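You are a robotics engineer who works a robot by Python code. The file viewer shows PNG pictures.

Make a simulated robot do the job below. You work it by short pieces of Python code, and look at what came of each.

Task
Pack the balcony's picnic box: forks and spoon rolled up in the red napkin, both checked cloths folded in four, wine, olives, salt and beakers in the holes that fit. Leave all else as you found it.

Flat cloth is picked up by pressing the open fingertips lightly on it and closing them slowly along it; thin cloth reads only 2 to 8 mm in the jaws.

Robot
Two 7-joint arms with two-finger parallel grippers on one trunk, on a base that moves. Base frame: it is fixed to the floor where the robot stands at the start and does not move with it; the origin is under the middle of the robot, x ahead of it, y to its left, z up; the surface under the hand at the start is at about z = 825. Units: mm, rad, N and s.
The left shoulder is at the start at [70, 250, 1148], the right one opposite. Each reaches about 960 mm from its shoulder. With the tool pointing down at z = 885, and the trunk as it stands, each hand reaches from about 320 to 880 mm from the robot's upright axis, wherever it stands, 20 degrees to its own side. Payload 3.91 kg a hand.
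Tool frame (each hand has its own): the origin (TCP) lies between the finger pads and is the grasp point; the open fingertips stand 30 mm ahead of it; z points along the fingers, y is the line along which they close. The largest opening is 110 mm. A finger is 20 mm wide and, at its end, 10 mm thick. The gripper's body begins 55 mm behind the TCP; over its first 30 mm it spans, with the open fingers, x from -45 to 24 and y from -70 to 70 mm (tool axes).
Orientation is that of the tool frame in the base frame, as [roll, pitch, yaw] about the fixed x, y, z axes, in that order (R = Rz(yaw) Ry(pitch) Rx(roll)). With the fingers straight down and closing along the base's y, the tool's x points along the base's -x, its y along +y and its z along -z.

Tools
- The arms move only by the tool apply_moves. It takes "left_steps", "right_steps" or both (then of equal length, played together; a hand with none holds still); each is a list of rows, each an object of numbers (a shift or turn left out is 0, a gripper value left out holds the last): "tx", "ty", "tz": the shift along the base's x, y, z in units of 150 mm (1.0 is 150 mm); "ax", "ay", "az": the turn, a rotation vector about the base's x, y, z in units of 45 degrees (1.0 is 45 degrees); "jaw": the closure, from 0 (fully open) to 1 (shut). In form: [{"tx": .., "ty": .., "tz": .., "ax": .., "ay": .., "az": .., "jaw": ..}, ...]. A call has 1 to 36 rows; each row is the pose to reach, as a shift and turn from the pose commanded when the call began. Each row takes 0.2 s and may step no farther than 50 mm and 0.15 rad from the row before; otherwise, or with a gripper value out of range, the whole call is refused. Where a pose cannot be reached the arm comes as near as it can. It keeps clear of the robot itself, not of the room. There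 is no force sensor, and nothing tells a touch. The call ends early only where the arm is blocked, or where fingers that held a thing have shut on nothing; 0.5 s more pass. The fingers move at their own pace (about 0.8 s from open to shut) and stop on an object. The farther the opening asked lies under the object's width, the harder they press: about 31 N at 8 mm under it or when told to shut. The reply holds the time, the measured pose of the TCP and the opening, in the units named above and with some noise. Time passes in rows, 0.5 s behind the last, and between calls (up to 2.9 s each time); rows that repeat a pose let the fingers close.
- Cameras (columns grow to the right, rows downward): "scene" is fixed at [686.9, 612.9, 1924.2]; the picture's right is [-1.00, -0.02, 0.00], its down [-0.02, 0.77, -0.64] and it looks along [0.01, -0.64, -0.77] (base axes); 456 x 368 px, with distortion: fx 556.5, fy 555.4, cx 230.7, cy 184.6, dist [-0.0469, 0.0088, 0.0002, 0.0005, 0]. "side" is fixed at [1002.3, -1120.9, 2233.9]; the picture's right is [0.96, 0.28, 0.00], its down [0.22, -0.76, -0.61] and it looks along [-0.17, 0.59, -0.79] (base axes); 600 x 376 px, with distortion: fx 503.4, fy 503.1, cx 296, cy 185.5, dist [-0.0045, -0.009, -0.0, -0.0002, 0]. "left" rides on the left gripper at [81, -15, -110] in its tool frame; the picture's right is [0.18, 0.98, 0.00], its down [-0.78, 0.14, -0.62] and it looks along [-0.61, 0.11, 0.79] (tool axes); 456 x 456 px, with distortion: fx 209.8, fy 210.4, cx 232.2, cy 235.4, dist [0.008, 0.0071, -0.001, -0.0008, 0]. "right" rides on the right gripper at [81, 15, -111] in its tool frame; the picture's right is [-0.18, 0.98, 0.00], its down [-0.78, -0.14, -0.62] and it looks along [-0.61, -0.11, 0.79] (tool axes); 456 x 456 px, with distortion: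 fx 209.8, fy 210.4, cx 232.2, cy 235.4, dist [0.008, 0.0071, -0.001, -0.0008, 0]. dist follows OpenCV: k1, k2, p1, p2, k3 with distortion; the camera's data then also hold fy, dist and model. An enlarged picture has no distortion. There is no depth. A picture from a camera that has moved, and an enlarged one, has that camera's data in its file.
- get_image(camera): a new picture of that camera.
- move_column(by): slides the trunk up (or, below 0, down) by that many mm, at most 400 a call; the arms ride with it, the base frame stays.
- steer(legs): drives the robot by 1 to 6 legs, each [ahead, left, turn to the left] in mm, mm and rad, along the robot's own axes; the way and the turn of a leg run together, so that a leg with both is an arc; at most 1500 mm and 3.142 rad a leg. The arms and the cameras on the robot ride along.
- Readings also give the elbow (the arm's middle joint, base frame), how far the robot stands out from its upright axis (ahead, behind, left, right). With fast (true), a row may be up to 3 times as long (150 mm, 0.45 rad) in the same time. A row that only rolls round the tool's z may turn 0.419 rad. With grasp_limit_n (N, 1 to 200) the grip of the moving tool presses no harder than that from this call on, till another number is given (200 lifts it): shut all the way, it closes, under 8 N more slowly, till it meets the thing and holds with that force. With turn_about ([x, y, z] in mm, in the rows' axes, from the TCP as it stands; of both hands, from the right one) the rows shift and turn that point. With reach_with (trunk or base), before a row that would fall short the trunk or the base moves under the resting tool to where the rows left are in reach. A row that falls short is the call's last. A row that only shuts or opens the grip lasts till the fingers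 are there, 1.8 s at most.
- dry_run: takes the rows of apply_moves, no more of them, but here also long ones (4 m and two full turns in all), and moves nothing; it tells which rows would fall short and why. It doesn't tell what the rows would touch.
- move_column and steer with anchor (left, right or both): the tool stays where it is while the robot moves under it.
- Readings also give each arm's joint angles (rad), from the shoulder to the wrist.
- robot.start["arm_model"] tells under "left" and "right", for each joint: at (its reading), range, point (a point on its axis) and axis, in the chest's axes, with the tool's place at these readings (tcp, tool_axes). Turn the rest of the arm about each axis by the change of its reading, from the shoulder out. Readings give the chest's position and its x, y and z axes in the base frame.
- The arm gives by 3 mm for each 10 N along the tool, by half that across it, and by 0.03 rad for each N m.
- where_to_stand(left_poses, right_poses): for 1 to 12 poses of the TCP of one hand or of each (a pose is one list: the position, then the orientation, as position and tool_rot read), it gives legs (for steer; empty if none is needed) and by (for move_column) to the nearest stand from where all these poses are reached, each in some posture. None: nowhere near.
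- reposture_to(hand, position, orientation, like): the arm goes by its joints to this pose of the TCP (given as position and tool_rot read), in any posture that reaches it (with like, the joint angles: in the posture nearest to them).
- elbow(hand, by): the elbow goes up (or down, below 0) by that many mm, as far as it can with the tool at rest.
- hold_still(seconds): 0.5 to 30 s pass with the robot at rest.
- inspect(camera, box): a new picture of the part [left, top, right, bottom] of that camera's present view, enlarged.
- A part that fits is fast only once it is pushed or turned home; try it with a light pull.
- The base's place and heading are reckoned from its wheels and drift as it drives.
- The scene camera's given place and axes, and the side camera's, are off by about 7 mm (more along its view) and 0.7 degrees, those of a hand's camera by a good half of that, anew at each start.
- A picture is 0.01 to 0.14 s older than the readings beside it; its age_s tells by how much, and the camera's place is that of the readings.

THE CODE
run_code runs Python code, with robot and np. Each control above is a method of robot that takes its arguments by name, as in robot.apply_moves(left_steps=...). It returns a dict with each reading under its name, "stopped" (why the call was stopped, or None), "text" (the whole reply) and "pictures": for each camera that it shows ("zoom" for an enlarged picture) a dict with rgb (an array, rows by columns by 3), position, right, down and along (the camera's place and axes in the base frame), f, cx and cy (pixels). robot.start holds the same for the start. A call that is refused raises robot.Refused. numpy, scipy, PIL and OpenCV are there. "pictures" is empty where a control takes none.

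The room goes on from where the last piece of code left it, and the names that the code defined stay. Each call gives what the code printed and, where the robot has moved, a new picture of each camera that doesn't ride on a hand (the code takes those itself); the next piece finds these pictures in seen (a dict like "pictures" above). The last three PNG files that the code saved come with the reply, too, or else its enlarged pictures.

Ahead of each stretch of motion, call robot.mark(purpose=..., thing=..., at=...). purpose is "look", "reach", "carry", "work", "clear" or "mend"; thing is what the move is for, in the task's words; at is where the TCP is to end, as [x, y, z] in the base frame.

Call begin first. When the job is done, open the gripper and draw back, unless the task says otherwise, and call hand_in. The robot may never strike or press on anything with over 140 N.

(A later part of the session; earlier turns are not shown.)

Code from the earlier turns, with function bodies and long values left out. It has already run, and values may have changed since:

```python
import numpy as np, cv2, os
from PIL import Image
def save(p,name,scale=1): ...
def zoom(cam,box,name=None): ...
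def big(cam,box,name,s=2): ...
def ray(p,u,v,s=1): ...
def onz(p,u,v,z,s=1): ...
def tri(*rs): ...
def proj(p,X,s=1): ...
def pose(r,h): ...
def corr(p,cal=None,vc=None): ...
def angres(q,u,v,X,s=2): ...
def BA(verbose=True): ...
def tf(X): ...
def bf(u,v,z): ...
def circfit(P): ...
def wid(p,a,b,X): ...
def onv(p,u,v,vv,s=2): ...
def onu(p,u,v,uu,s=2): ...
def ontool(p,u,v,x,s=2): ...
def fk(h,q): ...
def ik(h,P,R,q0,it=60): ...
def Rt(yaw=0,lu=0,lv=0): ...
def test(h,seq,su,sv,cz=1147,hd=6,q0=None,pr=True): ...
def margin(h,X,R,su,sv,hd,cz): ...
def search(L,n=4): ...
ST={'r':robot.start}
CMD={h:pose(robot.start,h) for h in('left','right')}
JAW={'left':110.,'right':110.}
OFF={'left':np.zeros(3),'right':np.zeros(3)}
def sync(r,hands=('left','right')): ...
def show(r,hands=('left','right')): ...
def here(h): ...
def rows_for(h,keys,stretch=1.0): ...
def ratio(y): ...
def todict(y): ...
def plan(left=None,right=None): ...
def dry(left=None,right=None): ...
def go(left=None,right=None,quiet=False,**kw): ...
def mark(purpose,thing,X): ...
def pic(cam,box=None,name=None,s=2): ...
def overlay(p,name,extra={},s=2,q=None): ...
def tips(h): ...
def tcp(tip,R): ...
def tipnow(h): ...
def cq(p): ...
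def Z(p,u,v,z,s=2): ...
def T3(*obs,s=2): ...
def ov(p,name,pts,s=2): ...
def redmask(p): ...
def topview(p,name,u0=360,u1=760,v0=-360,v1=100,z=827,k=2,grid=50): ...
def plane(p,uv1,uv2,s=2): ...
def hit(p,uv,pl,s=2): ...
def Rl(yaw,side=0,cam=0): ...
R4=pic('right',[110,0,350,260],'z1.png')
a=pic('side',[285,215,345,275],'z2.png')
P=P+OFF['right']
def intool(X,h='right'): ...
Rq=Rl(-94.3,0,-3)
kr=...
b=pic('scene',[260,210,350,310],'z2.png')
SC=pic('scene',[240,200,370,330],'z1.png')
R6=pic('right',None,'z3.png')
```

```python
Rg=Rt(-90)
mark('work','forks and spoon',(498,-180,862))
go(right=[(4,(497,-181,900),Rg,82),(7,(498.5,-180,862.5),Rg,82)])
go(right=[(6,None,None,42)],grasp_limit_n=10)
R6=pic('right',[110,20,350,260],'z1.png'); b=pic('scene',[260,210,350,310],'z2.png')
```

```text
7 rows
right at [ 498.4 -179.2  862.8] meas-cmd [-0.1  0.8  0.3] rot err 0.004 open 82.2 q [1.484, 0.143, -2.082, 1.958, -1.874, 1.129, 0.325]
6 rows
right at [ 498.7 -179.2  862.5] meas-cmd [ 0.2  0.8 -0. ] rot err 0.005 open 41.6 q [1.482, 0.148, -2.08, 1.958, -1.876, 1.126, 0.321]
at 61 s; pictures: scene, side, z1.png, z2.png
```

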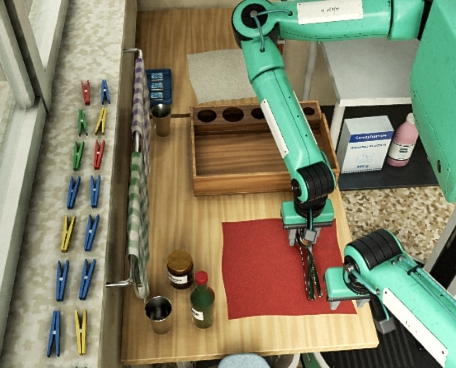

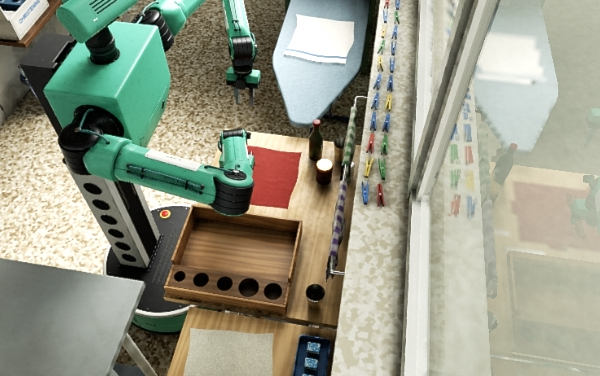

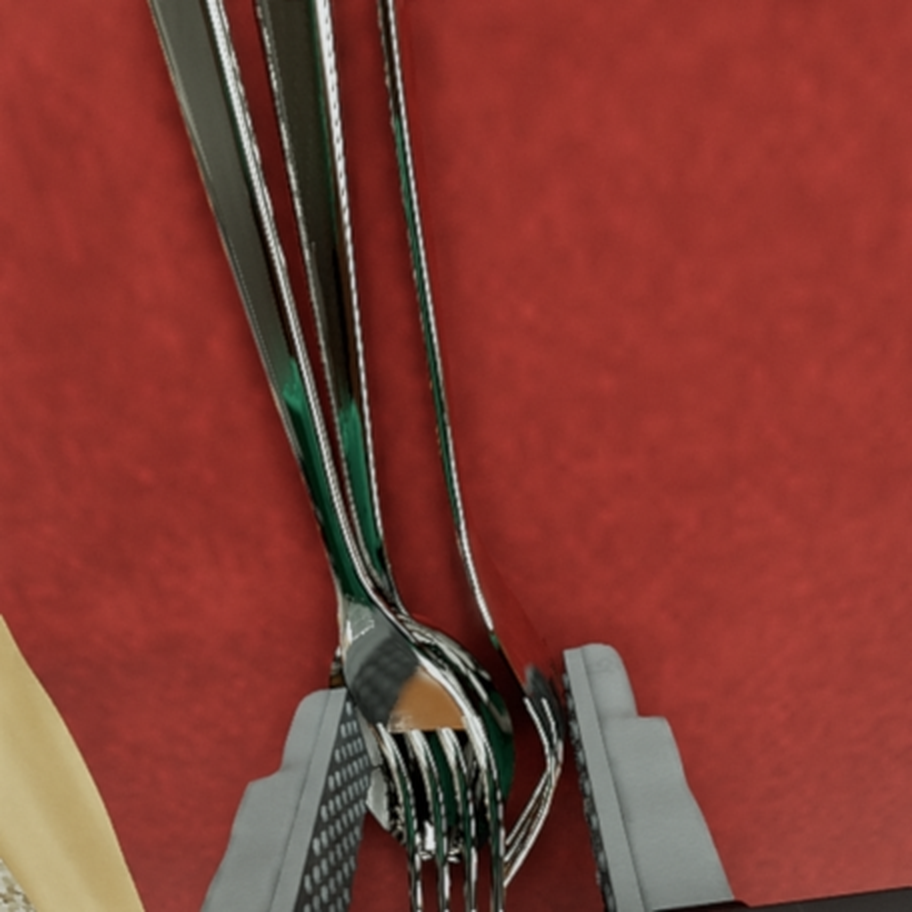

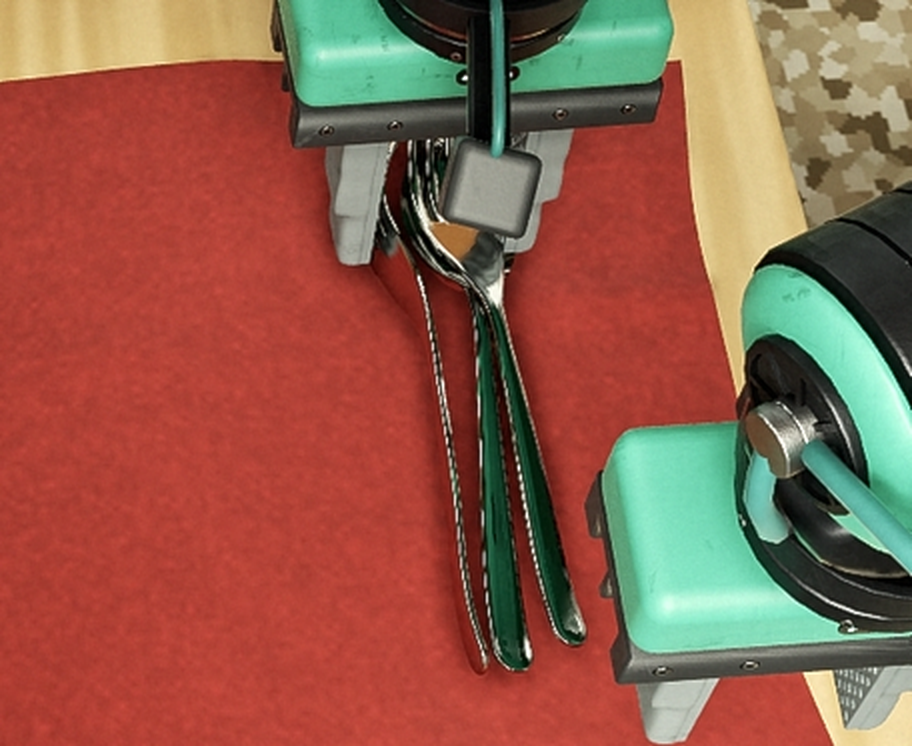

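```python
go(right=[(3,(497.5,-180,875),Rg,42),(6,(490,-180,879),Rg,42),(9,(480,-182,905),Rg,42)])
SC=pic('scene',[240,200,370,330]); topview(SC,'z2.png',u0=380,u1=620,v0=-270,v1=30,z=832,k=3)
R6=pic('right',[110,20,350,260],'z1.png')
```

```text
9 rows
right at [ 480.3 -180.8  905.1] meas-cmd [0.3 1.2 0.1] rot err 0.005 open 41.6 q [1.539, 0.161, -2.026, 2.058, -1.833, 1.18, 0.375]
at 63 s; pictures: scene, side, z2.png, z1.png
```

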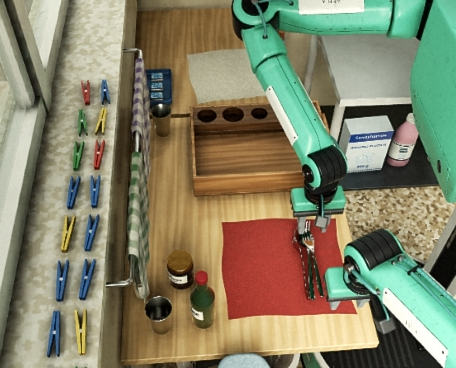

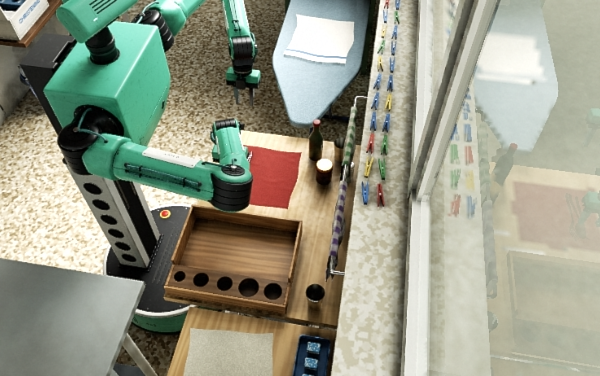

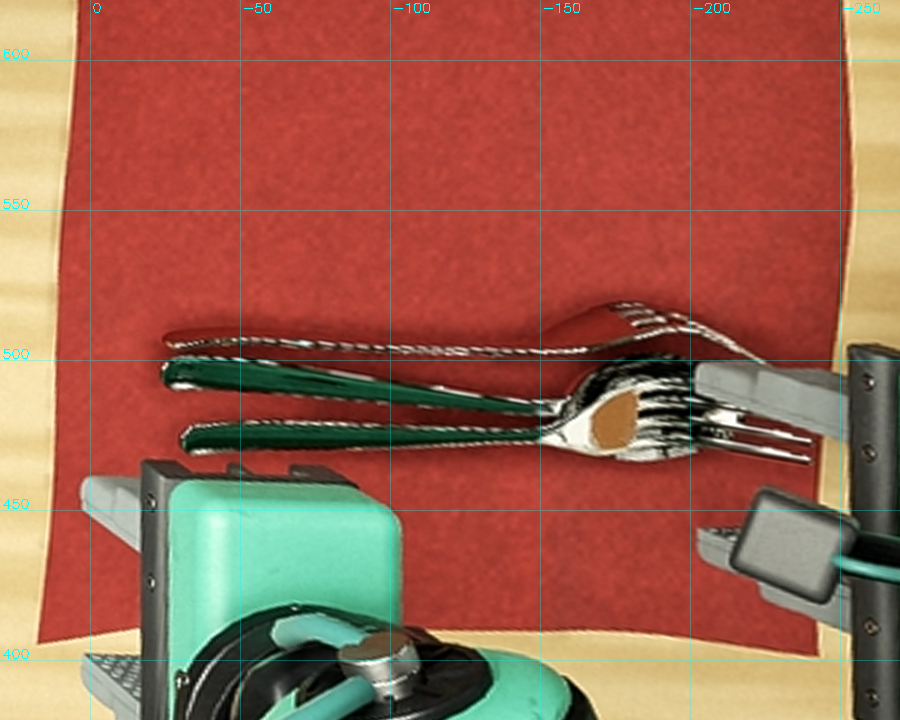

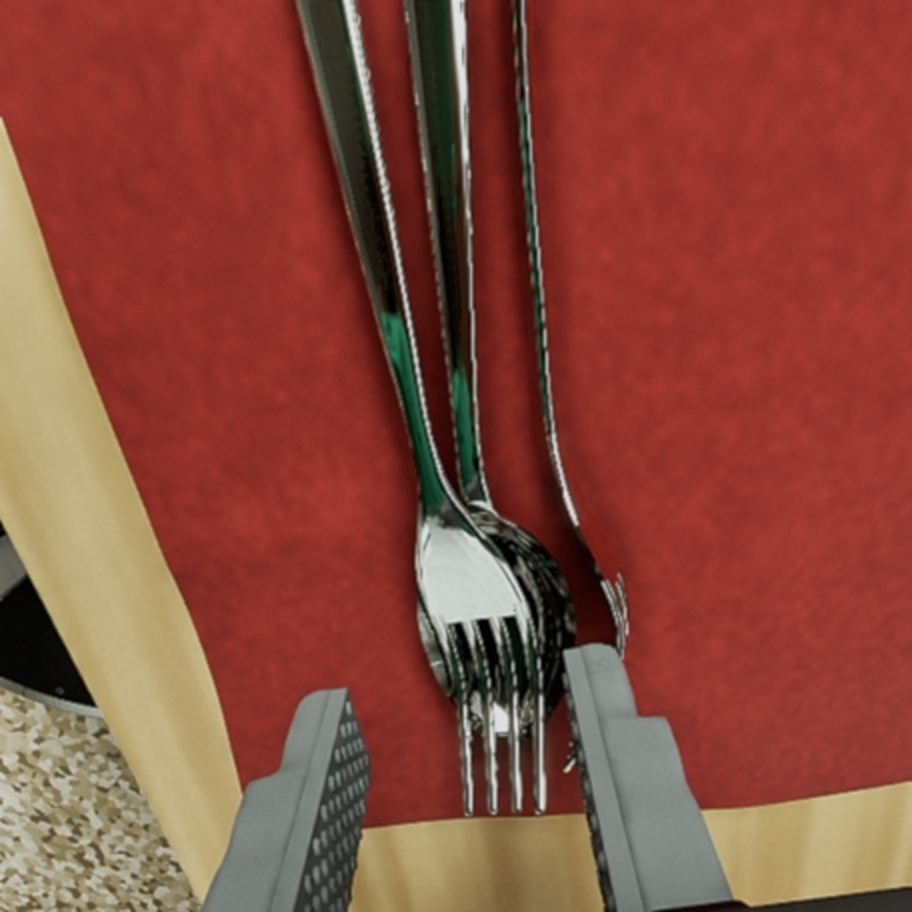

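```python
kl=[(7,(432,-30,905),Rg,34),(11,(430,-38,864),Rg,34)]
kr=[(6,(435,-198,895),Rg,34),(11,(429,-198,864),Rg,34)]
dry(left=kl,right=kr)
mark('reach','red napkin',(430,-198,856))
go(left=kl,right=kr,grasp_limit_n=200)
def both(name='z1.png',box=[130,80,330,280]):
    a=pic('left',box); b=pic('right',box)
    Image.fromarray(np.concatenate([a['rgb'],b['rgb']],1)).resize((1368,684),Image.LANCZOS).save(name); return a,b
a,b=both()
for h,p in(('left',a),('right',b)):
    m=redmask(p); 
SC=pic('scene',[260,200,390,330],'z2.png')
```

```text
11 rows: every row is in reach
11 rows
left at [429.3 -37.9 864.8] meas-cmd [-0.7  0.1  0.8] rot err 0.007 open 33.9 q [1.415, 0.731, -2.203, 2.382, 0.92, -1.183, 0.26]
right at [ 428.9 -197.3  864.1] meas-cmd [-0.1  0.7  0.1] rot err 0.004 open 34.6 q [1.456, 0.138, -2.115, 2.131, -1.995, 1.173, 0.531]
at 66 s; pictures: scene, side, z1.png, z2.png
```

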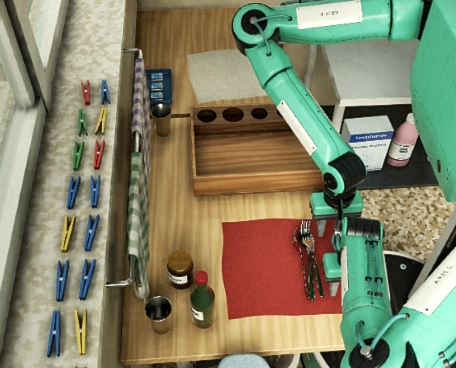

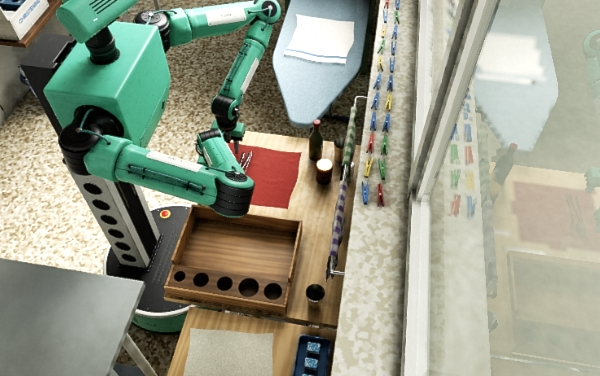

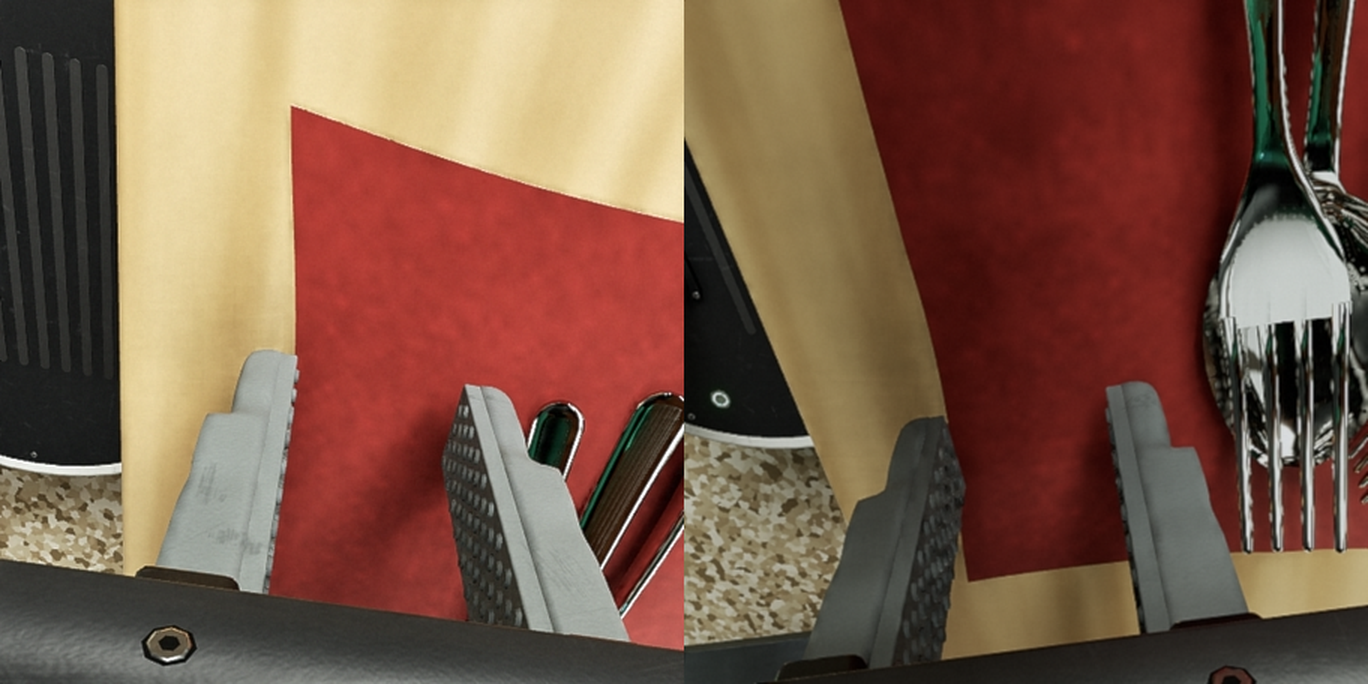

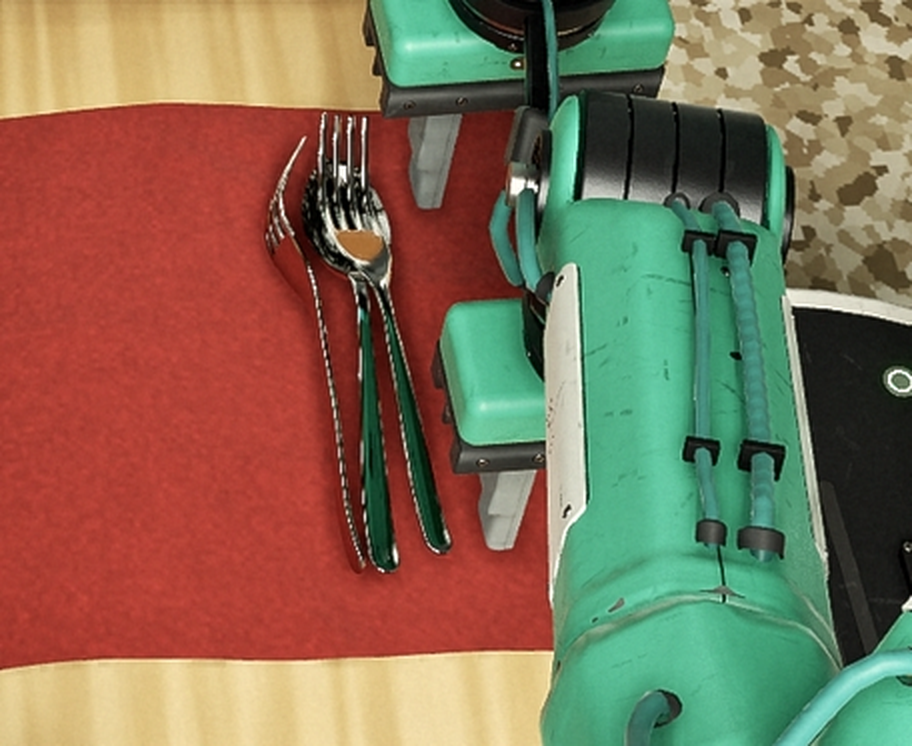

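```python
go(left=[(2,(433,-38,855),Rg,34)],right=[(2,(432,-198,855),Rg,34)])
a,b=both()
```

```text
2 rows
left at [432.  -38.  855.9] meas-cmd [-1.  -0.   0.9] rot err 0.006 open 33.9 q [1.4, 0.726, -2.206, 2.36, 0.908, -1.173, 0.255]
right at [ 431.6 -197.   854.9] meas-cmd [-0.4  1.  -0.1] rot err 0.004 open 34.6 q [1.44, 0.138, -2.128, 2.112, -2.009, 1.164, 0.52]
at 66 s; pictures: scene, side, z1.png
```

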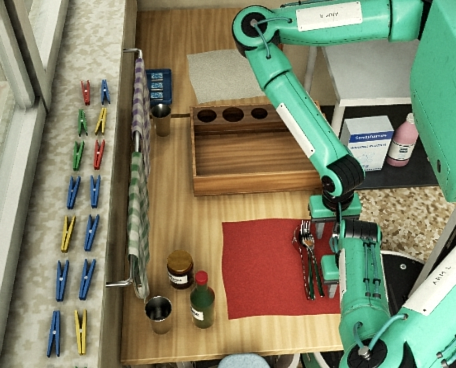

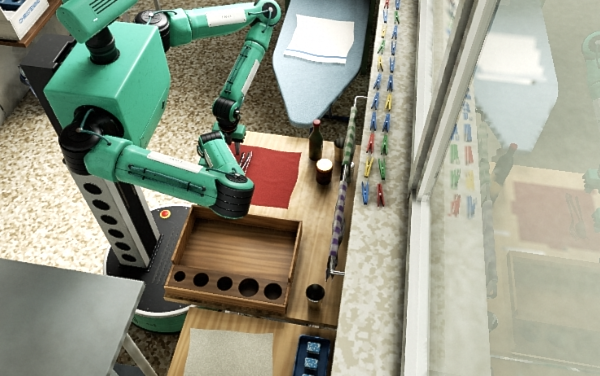

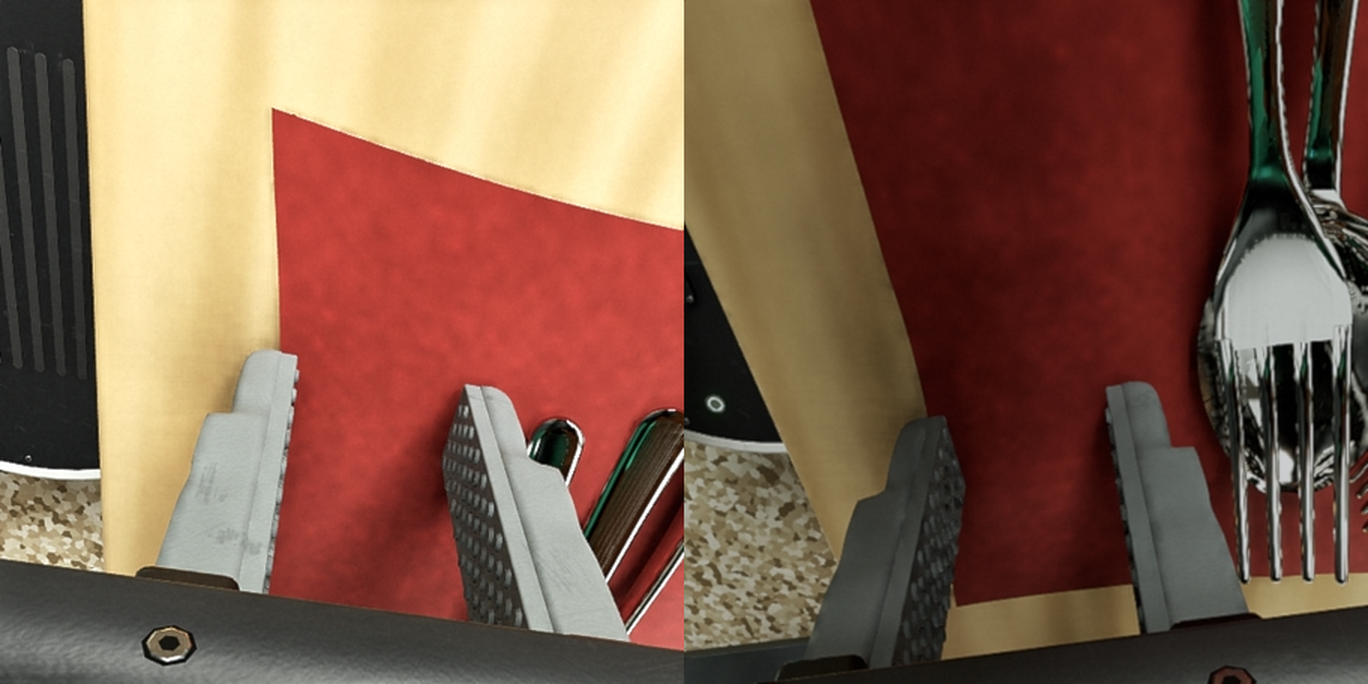

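```python
def dz(r,h): return (pose(r,h)[0]-CMD[h][0])[2]
def press(base,step=3,want=1.2,nmax=3,hands=('left','right')):
    todo=list(hands)
    for i in range(nmax):
        k={h:[(1,here(h)-[0,0,step],None,None)] for h in todo}
        r=go(quiet=True,**k)
        print({h:(round(tipnow(h)[2],1),round(dz(r,h)-base[h],1)) for h in hands})
        todo=[h for h in todo if dz(r,h)-base[h]<want]
        if not todo: break
    return r
r=press({'left':0.85,'right':0.0},nmax=2)
a,b=both()
```

```text
{'left': (np.float64(822.0), np.float64(2.2)), 'right': (np.float64(822.0), np.float64(0.9))}
{'left': (np.float64(822.0), np.float64(2.1)), 'right': (np.float64(819.0), np.float64(3.8))}
at 68 s; pictures: scene, side, z1.png
```

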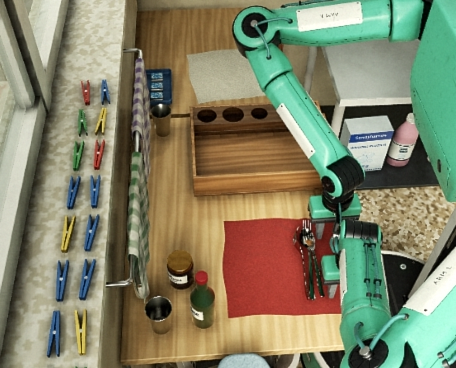

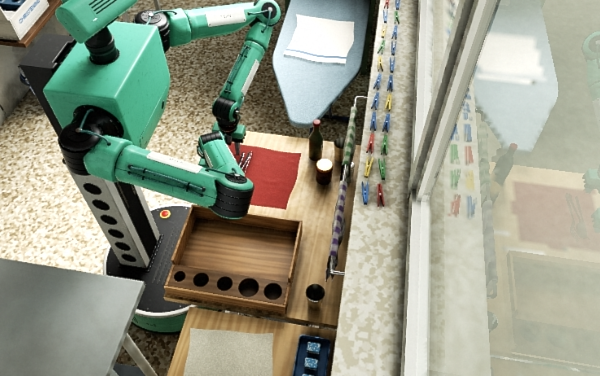

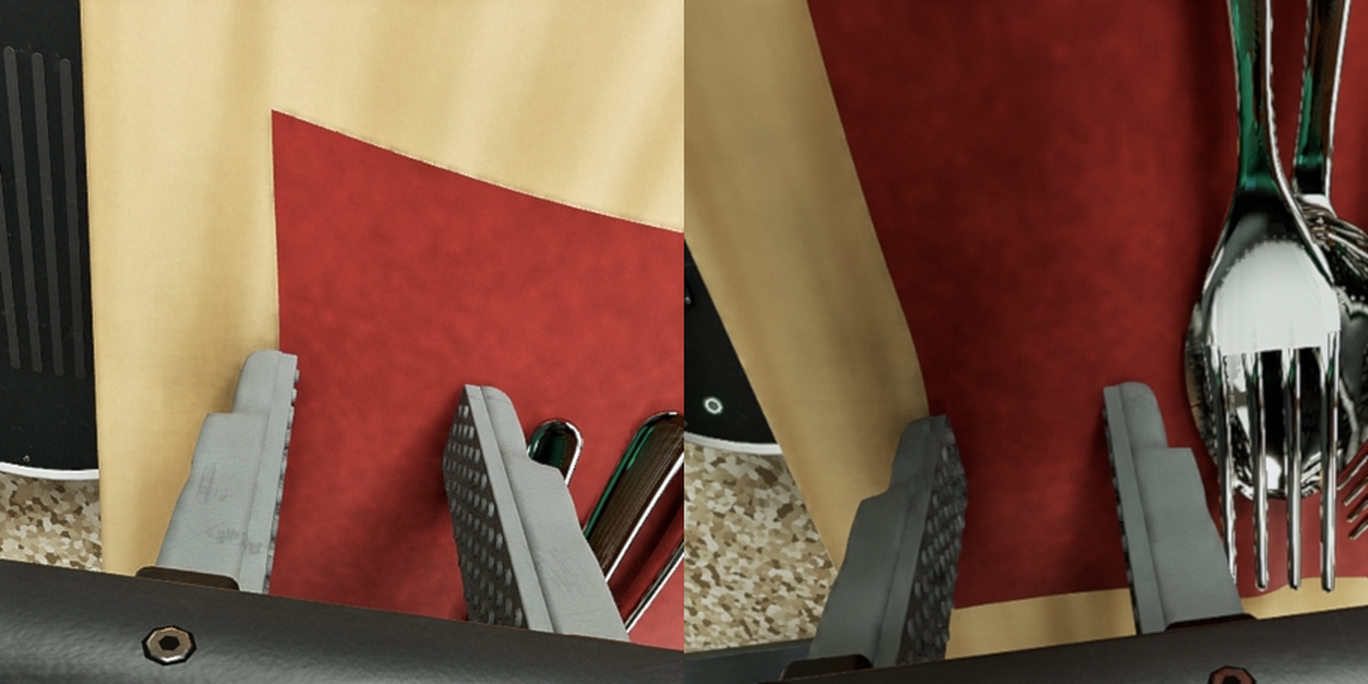

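```python
mark('work','red napkin',(438,-198,851))
go(left=[(6,(438,-38,852),Rg,5),(8,None,None,0)],right=[(1,(432.7,-198,850.5),Rg,30),(6,(437,-198,850.7),Rg,5),(8,None,None,0)])
a,b=both()
SC=pic('scene',[210,200,370,330],'z2.png')
```

```text
8 rows
left at [436.4 -37.6 855.1] meas-cmd [-1.6  0.4  3.1] rot err 0.009 open 6.7 q [1.403, 0.731, -2.203, 2.351, 0.918, -1.162, 0.234]
right at [ 436.2 -197.2  853.2] meas-cmd [-0.8  0.8  2.5] rot err 0.006 open 7.0 q [1.45, 0.138, -2.133, 2.1, -1.997, 1.147, 0.51]
at 80 s; pictures: scene, side, z1.png, z2.png
```

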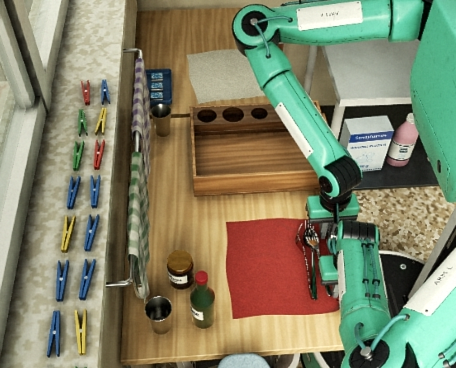

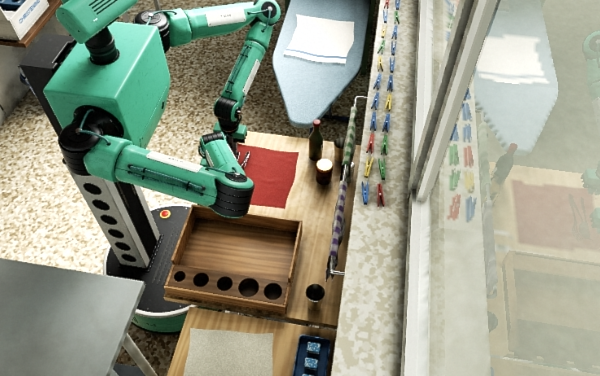

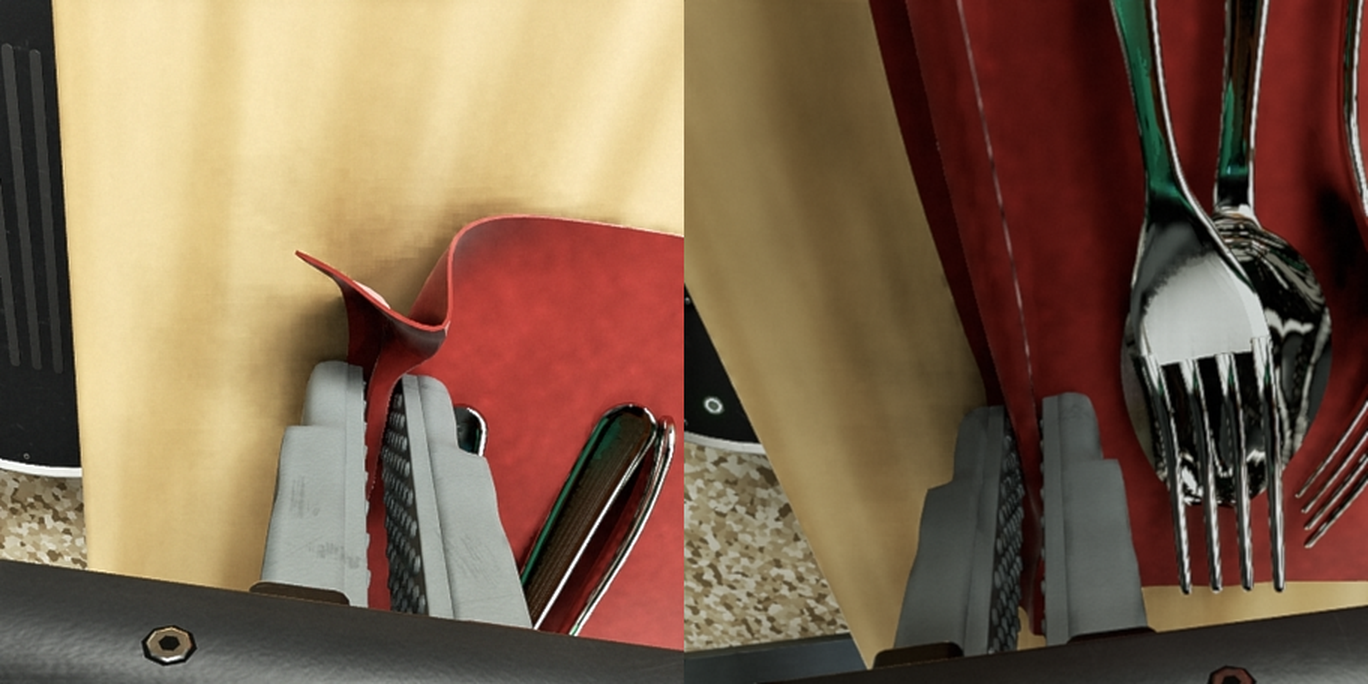

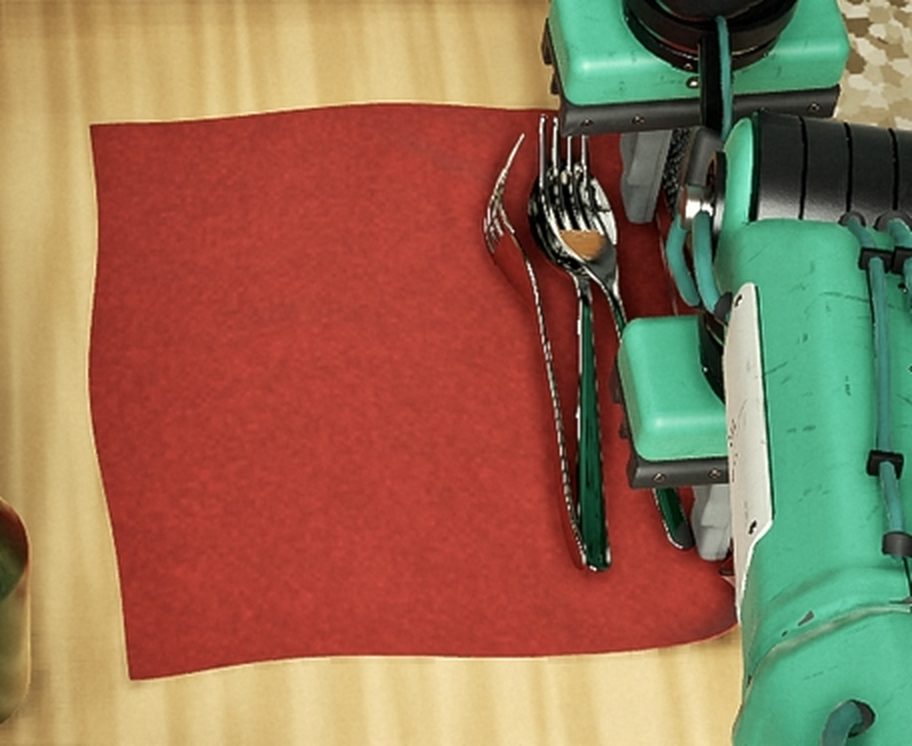

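```python
print(tipnow('left'),tipnow('right'),JAW)
def two(path,vl,vr,yaw=-90):
    """path rows: (t, tip u, tip z, lean toward +u, opening)"""
    return {h:[(t,tcp((u,v,z),Rt(yaw,l)),Rt(yaw,l),o) for t,u,z,l,o in path] for h,v in(('left',vl),('right',vr))}
k=two([(3,440,848,2,0),(7,462,872,12,0),(11,495,872,22,0)],-38,-198)
dry(**k)
mark('work','red napkin',tcp((525,-198,860),Rt(-90,30)))
go(**k)
a,b=both(box=[110,60,350,300])
SC=pic('scene',[210,200,370,330],'z2.png'); SD=pic('side',[205,125,315,215],'z3.png')
```

```text
[438. -38. 822.] [ 437.  -198.   820.7] {'left': np.float64(0.0), 'right': np.float64(0.0)}
11 rows: every row is in reach
11 rows
left at [504.9 -38.1 900.7] meas-cmd [-1.3 -0.1  0.9] rot err 0.009 open 6.4 q [1.55, 0.712, -2.094, 2.065, 1.693, -1.19, -0.307]
right at [ 505.9 -197.5  899.6] meas-cmd [-0.3  0.5 -0.2] rot err 0.006 open 1.9 q [1.475, 0.251, -1.962, 1.841, -1.381, 1.199, -0.08]
at 82 s; pictures: scene, side, z1.png, z2.png, z3.png
```

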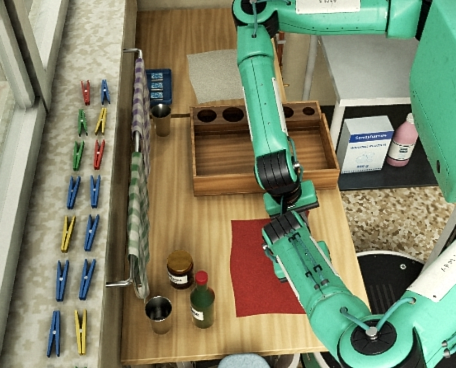

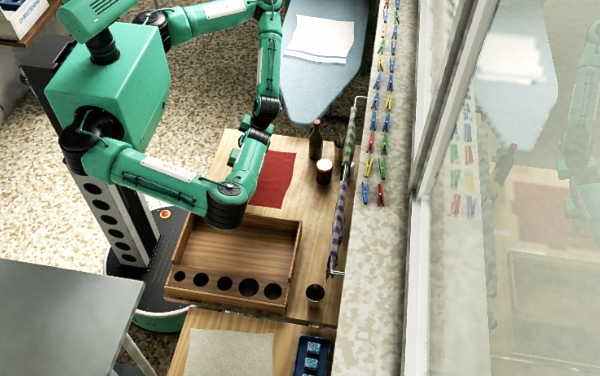

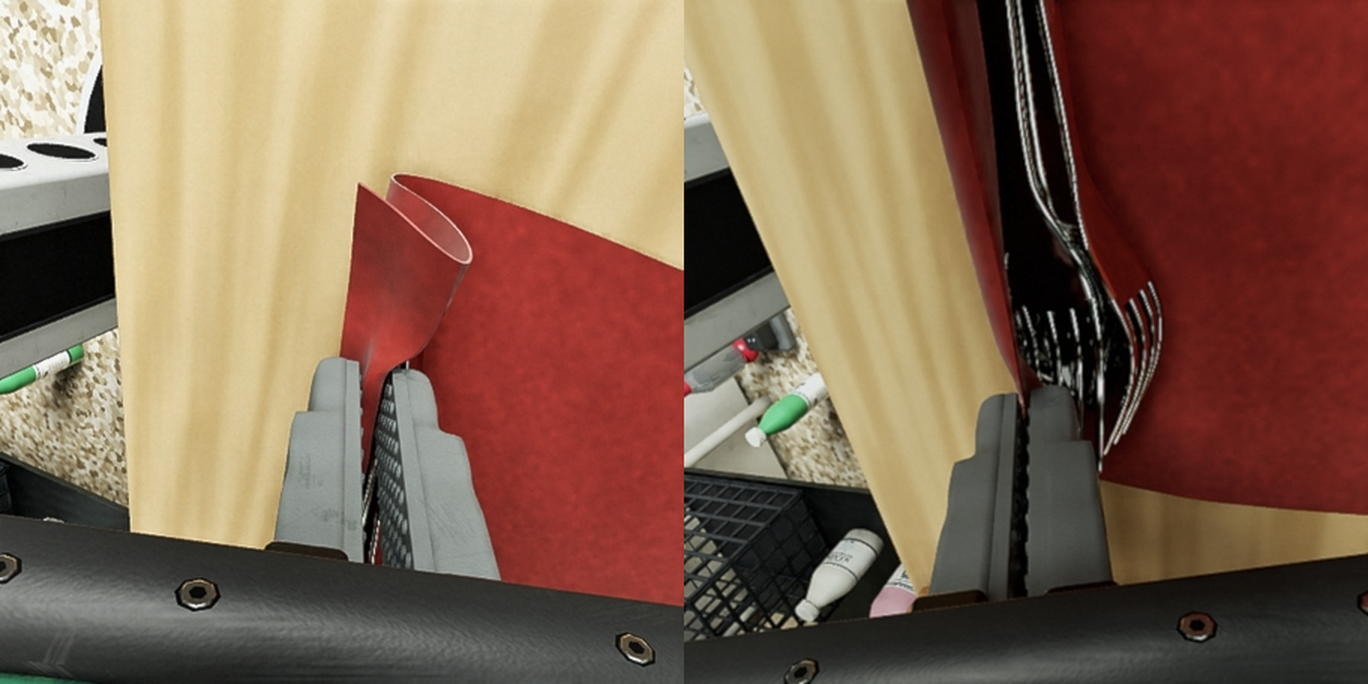

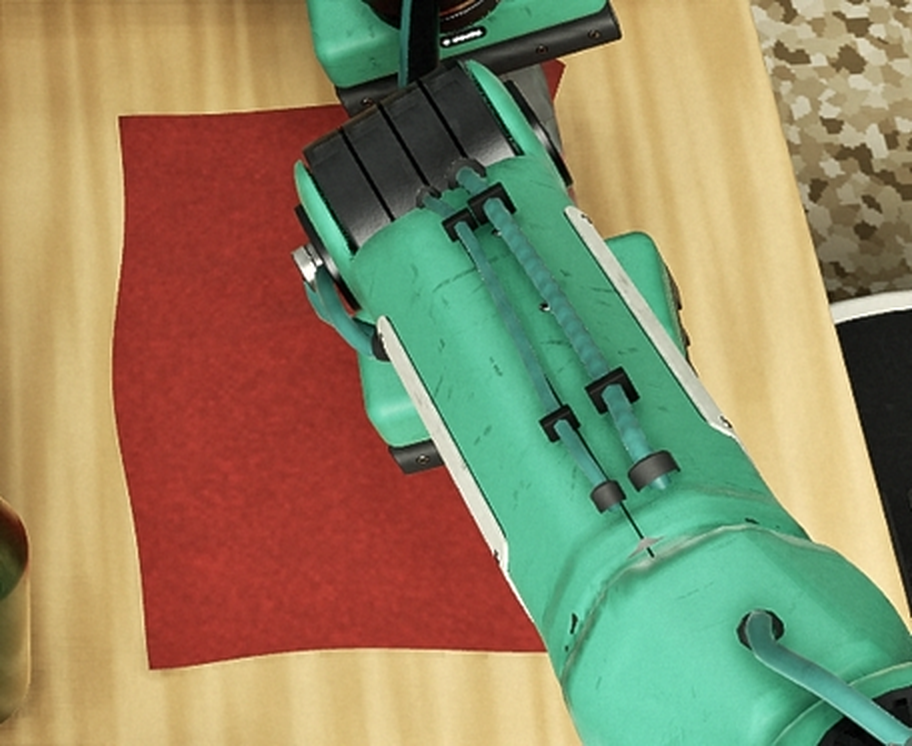

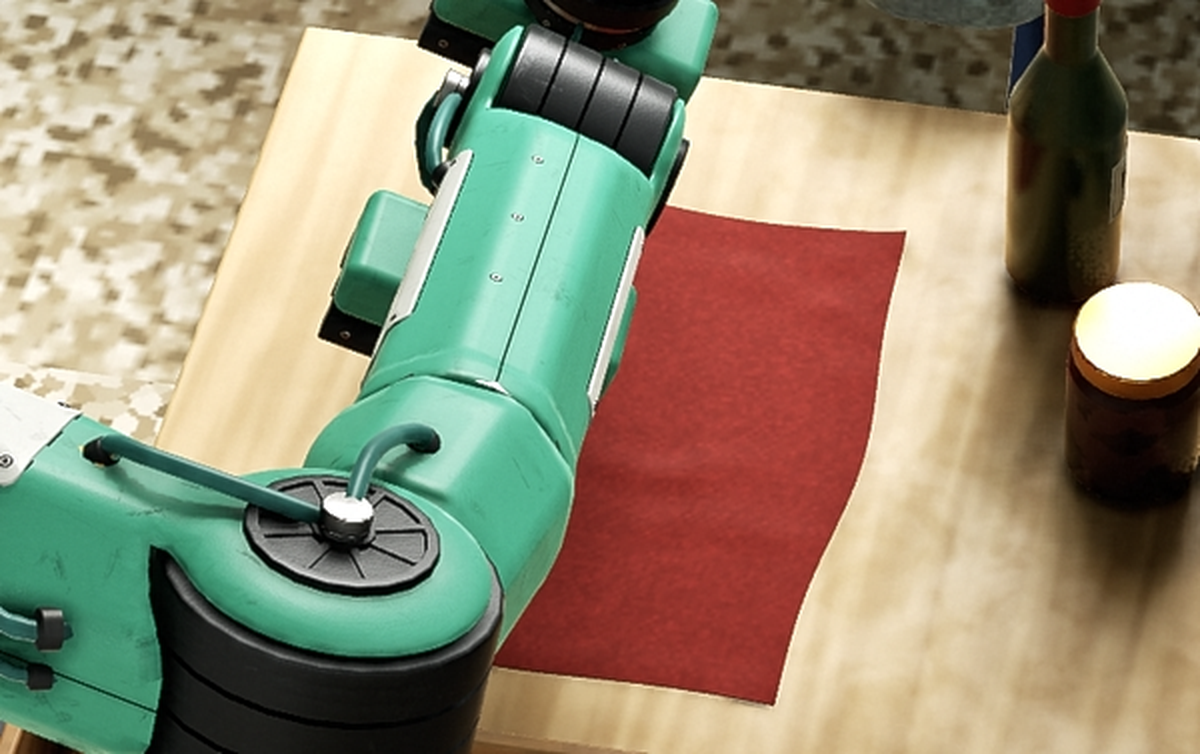

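```python
a=pic('right',[170,100,300,260],'z1.png'); b=pic('left',[170,100,300,260],'z2.png'); R6=pic('right',None,'z3.png')
print('far corners',Z(SC,120,117,826),Z(SC,150,669,826))
```

```text
far corners [ 658.  -258.6  826. ] [668.1   1.3 826. ]
at 82 s; pictures: z1.png, z2.png, z3.png
```

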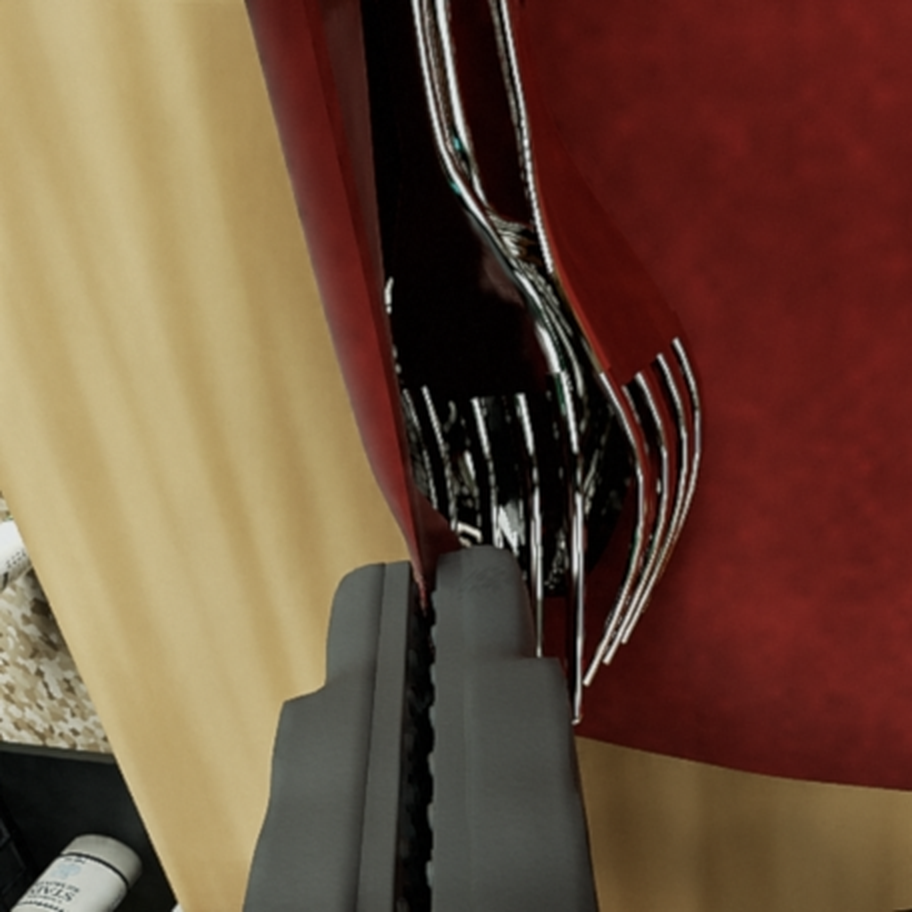

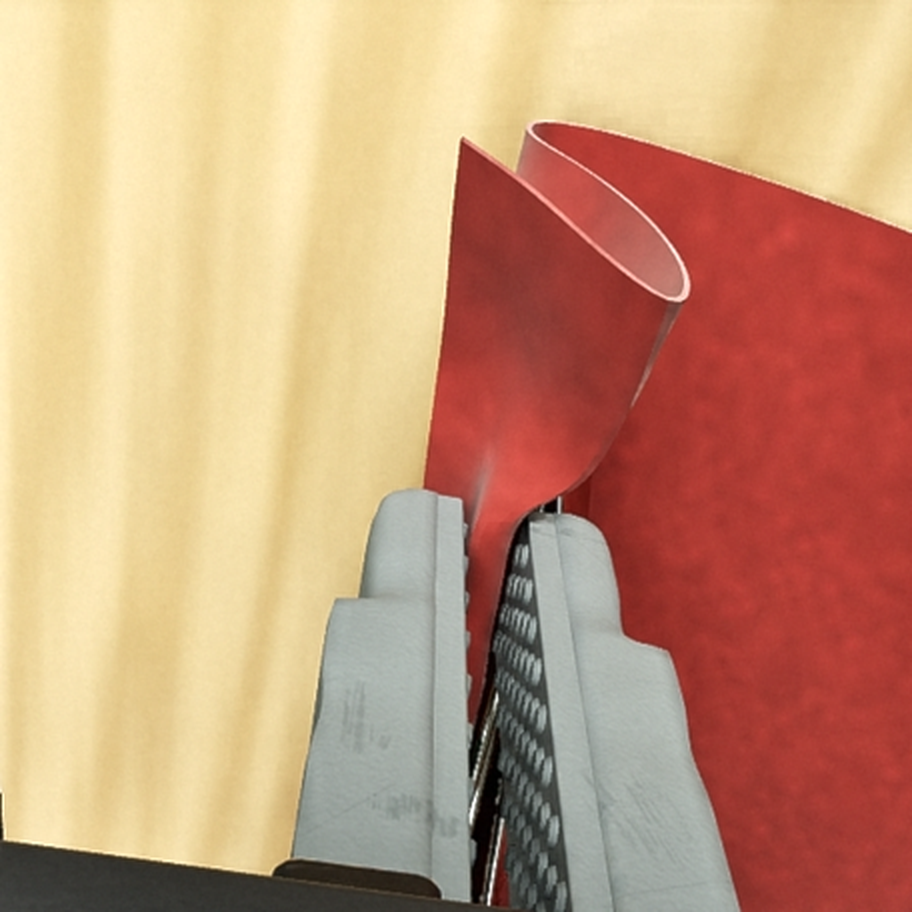

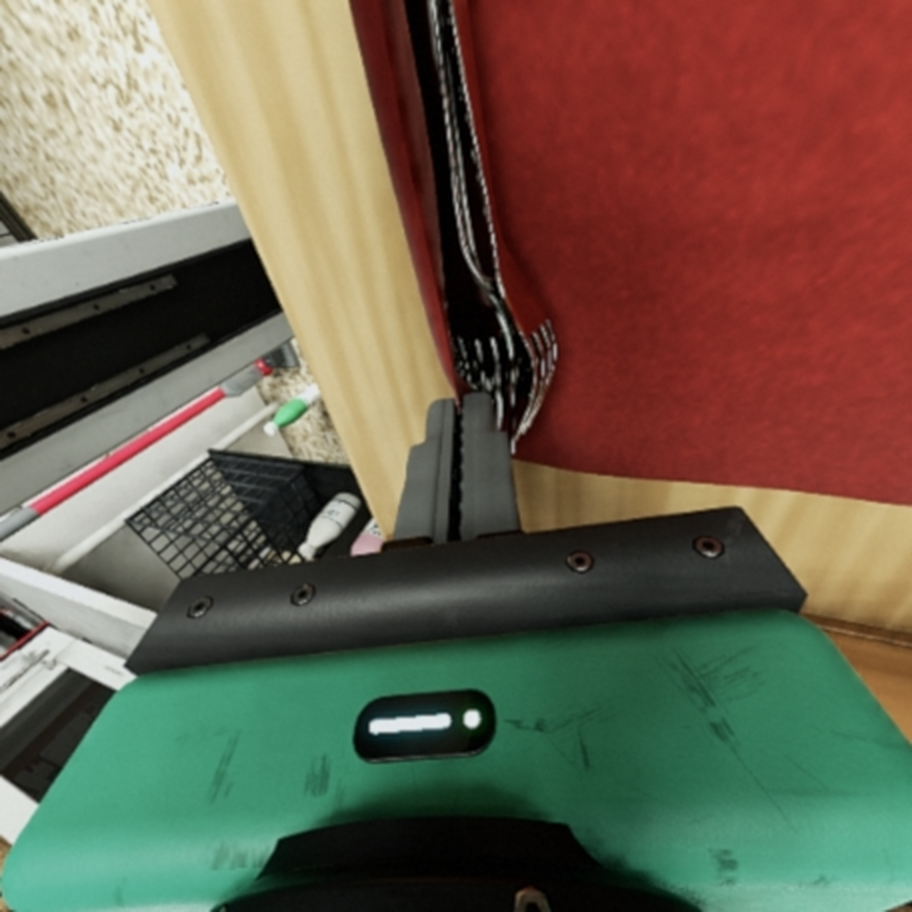

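```python
print('fork2 outer',Z(a,700,420,830),'fork2 top',Z(a,640,470,852),'tine tips',Z(a,577,720,855),Z(a,577,720,845),'wall',Z(a,395,300,838),'handle',Z(R6,455,0,832),'apex left',Z(b,528,130,832))
k=two([(3,513,868,28,0),(6,530,860,32,0)],-38,-198)
go(**k)
a,b=both(box=[110,40,350,280])
```

```text
fork2 outer [ 520.6 -188.6  830. ] fork2 top [ 517.6 -185.8  852. ] tine tips [ 505.1 -226.   855. ] [ 501.2 -233.7  845. ] wall [ 479.7 -166.3  838. ] handle [497.4 -85.4 832. ] apex left [475.1   6.6 832. ]
6 rows
left at [544.7 -37.5 886.2] meas-cmd [-1.2  0.5  0.8] rot err 0.006 open 6.4 q [1.485, 0.648, -2.047, 1.826, 1.899, -1.312, -0.513]
right at [ 545.7 -196.7  885.4] meas-cmd [-0.2  1.3 -0.1] rot err 0.004 open 1.9 q [1.4, 0.23, -1.916, 1.602, -1.197, 1.33, -0.316]
at 85 s; pictures: scene, side, z1.png
```

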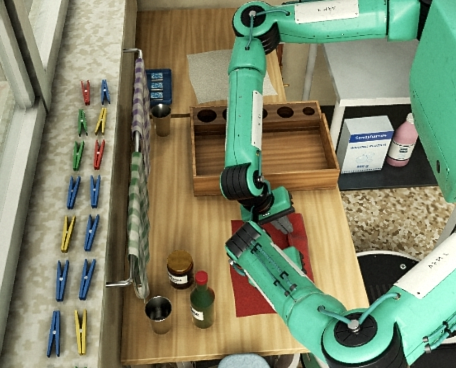

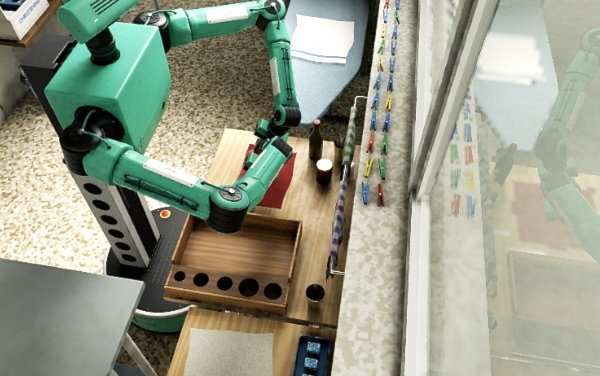

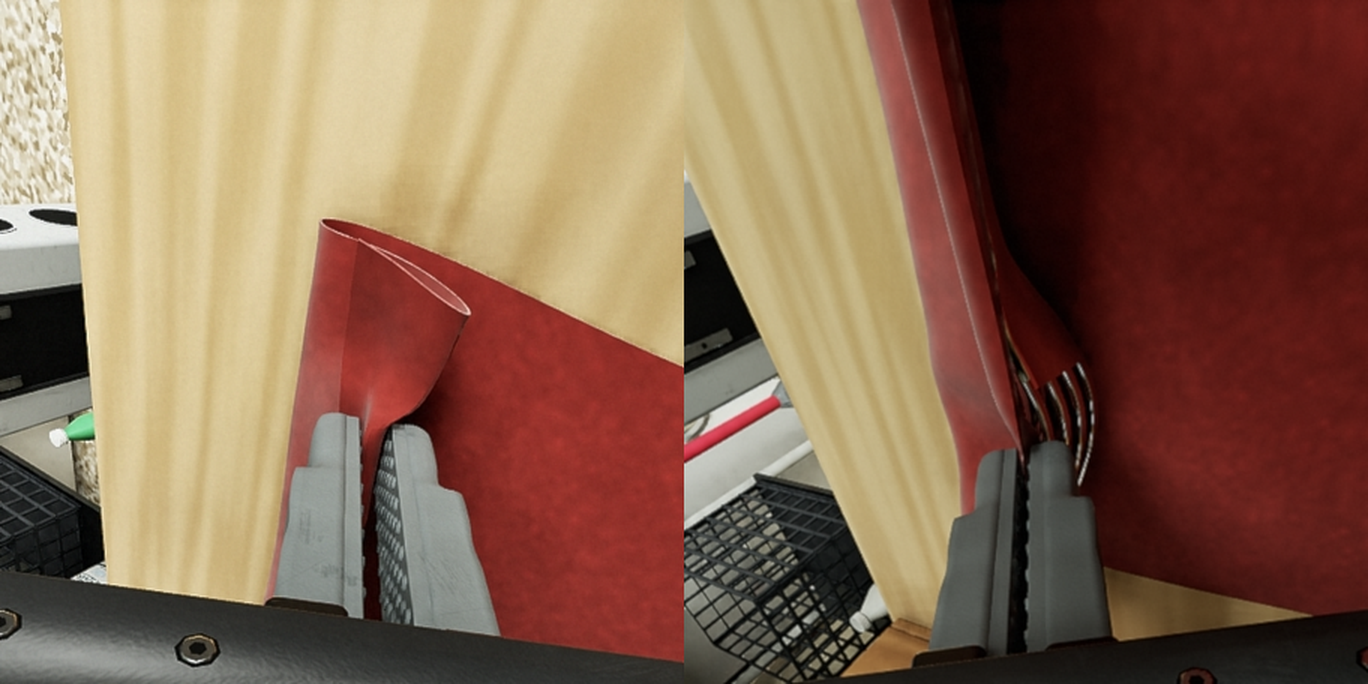

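```python
k=two([(2,533,860,30,16),(7,533,868,0,36)],-38,-198)
go(**k)
a,b=both(box=[110,40,350,280])
SC=pic('scene',[240,200,340,330],'z2.png')
```

```text
7 rows
left at [532.2 -37.8 898.8] meas-cmd [-0.8  0.2  0.8] rot err 0.009 open 34.6 q [1.602, 0.731, -2.147, 2.208, 1.237, -1.114, -0.012]
right at [ 532.8 -197.   898.2] meas-cmd [-0.2  1.   0.2] rot err 0.002 open 37.1 q [1.592, 0.206, -2.059, 1.97, -1.758, 1.121, 0.225]
at 87 s; pictures: scene, side, z1.png, z2.png
```

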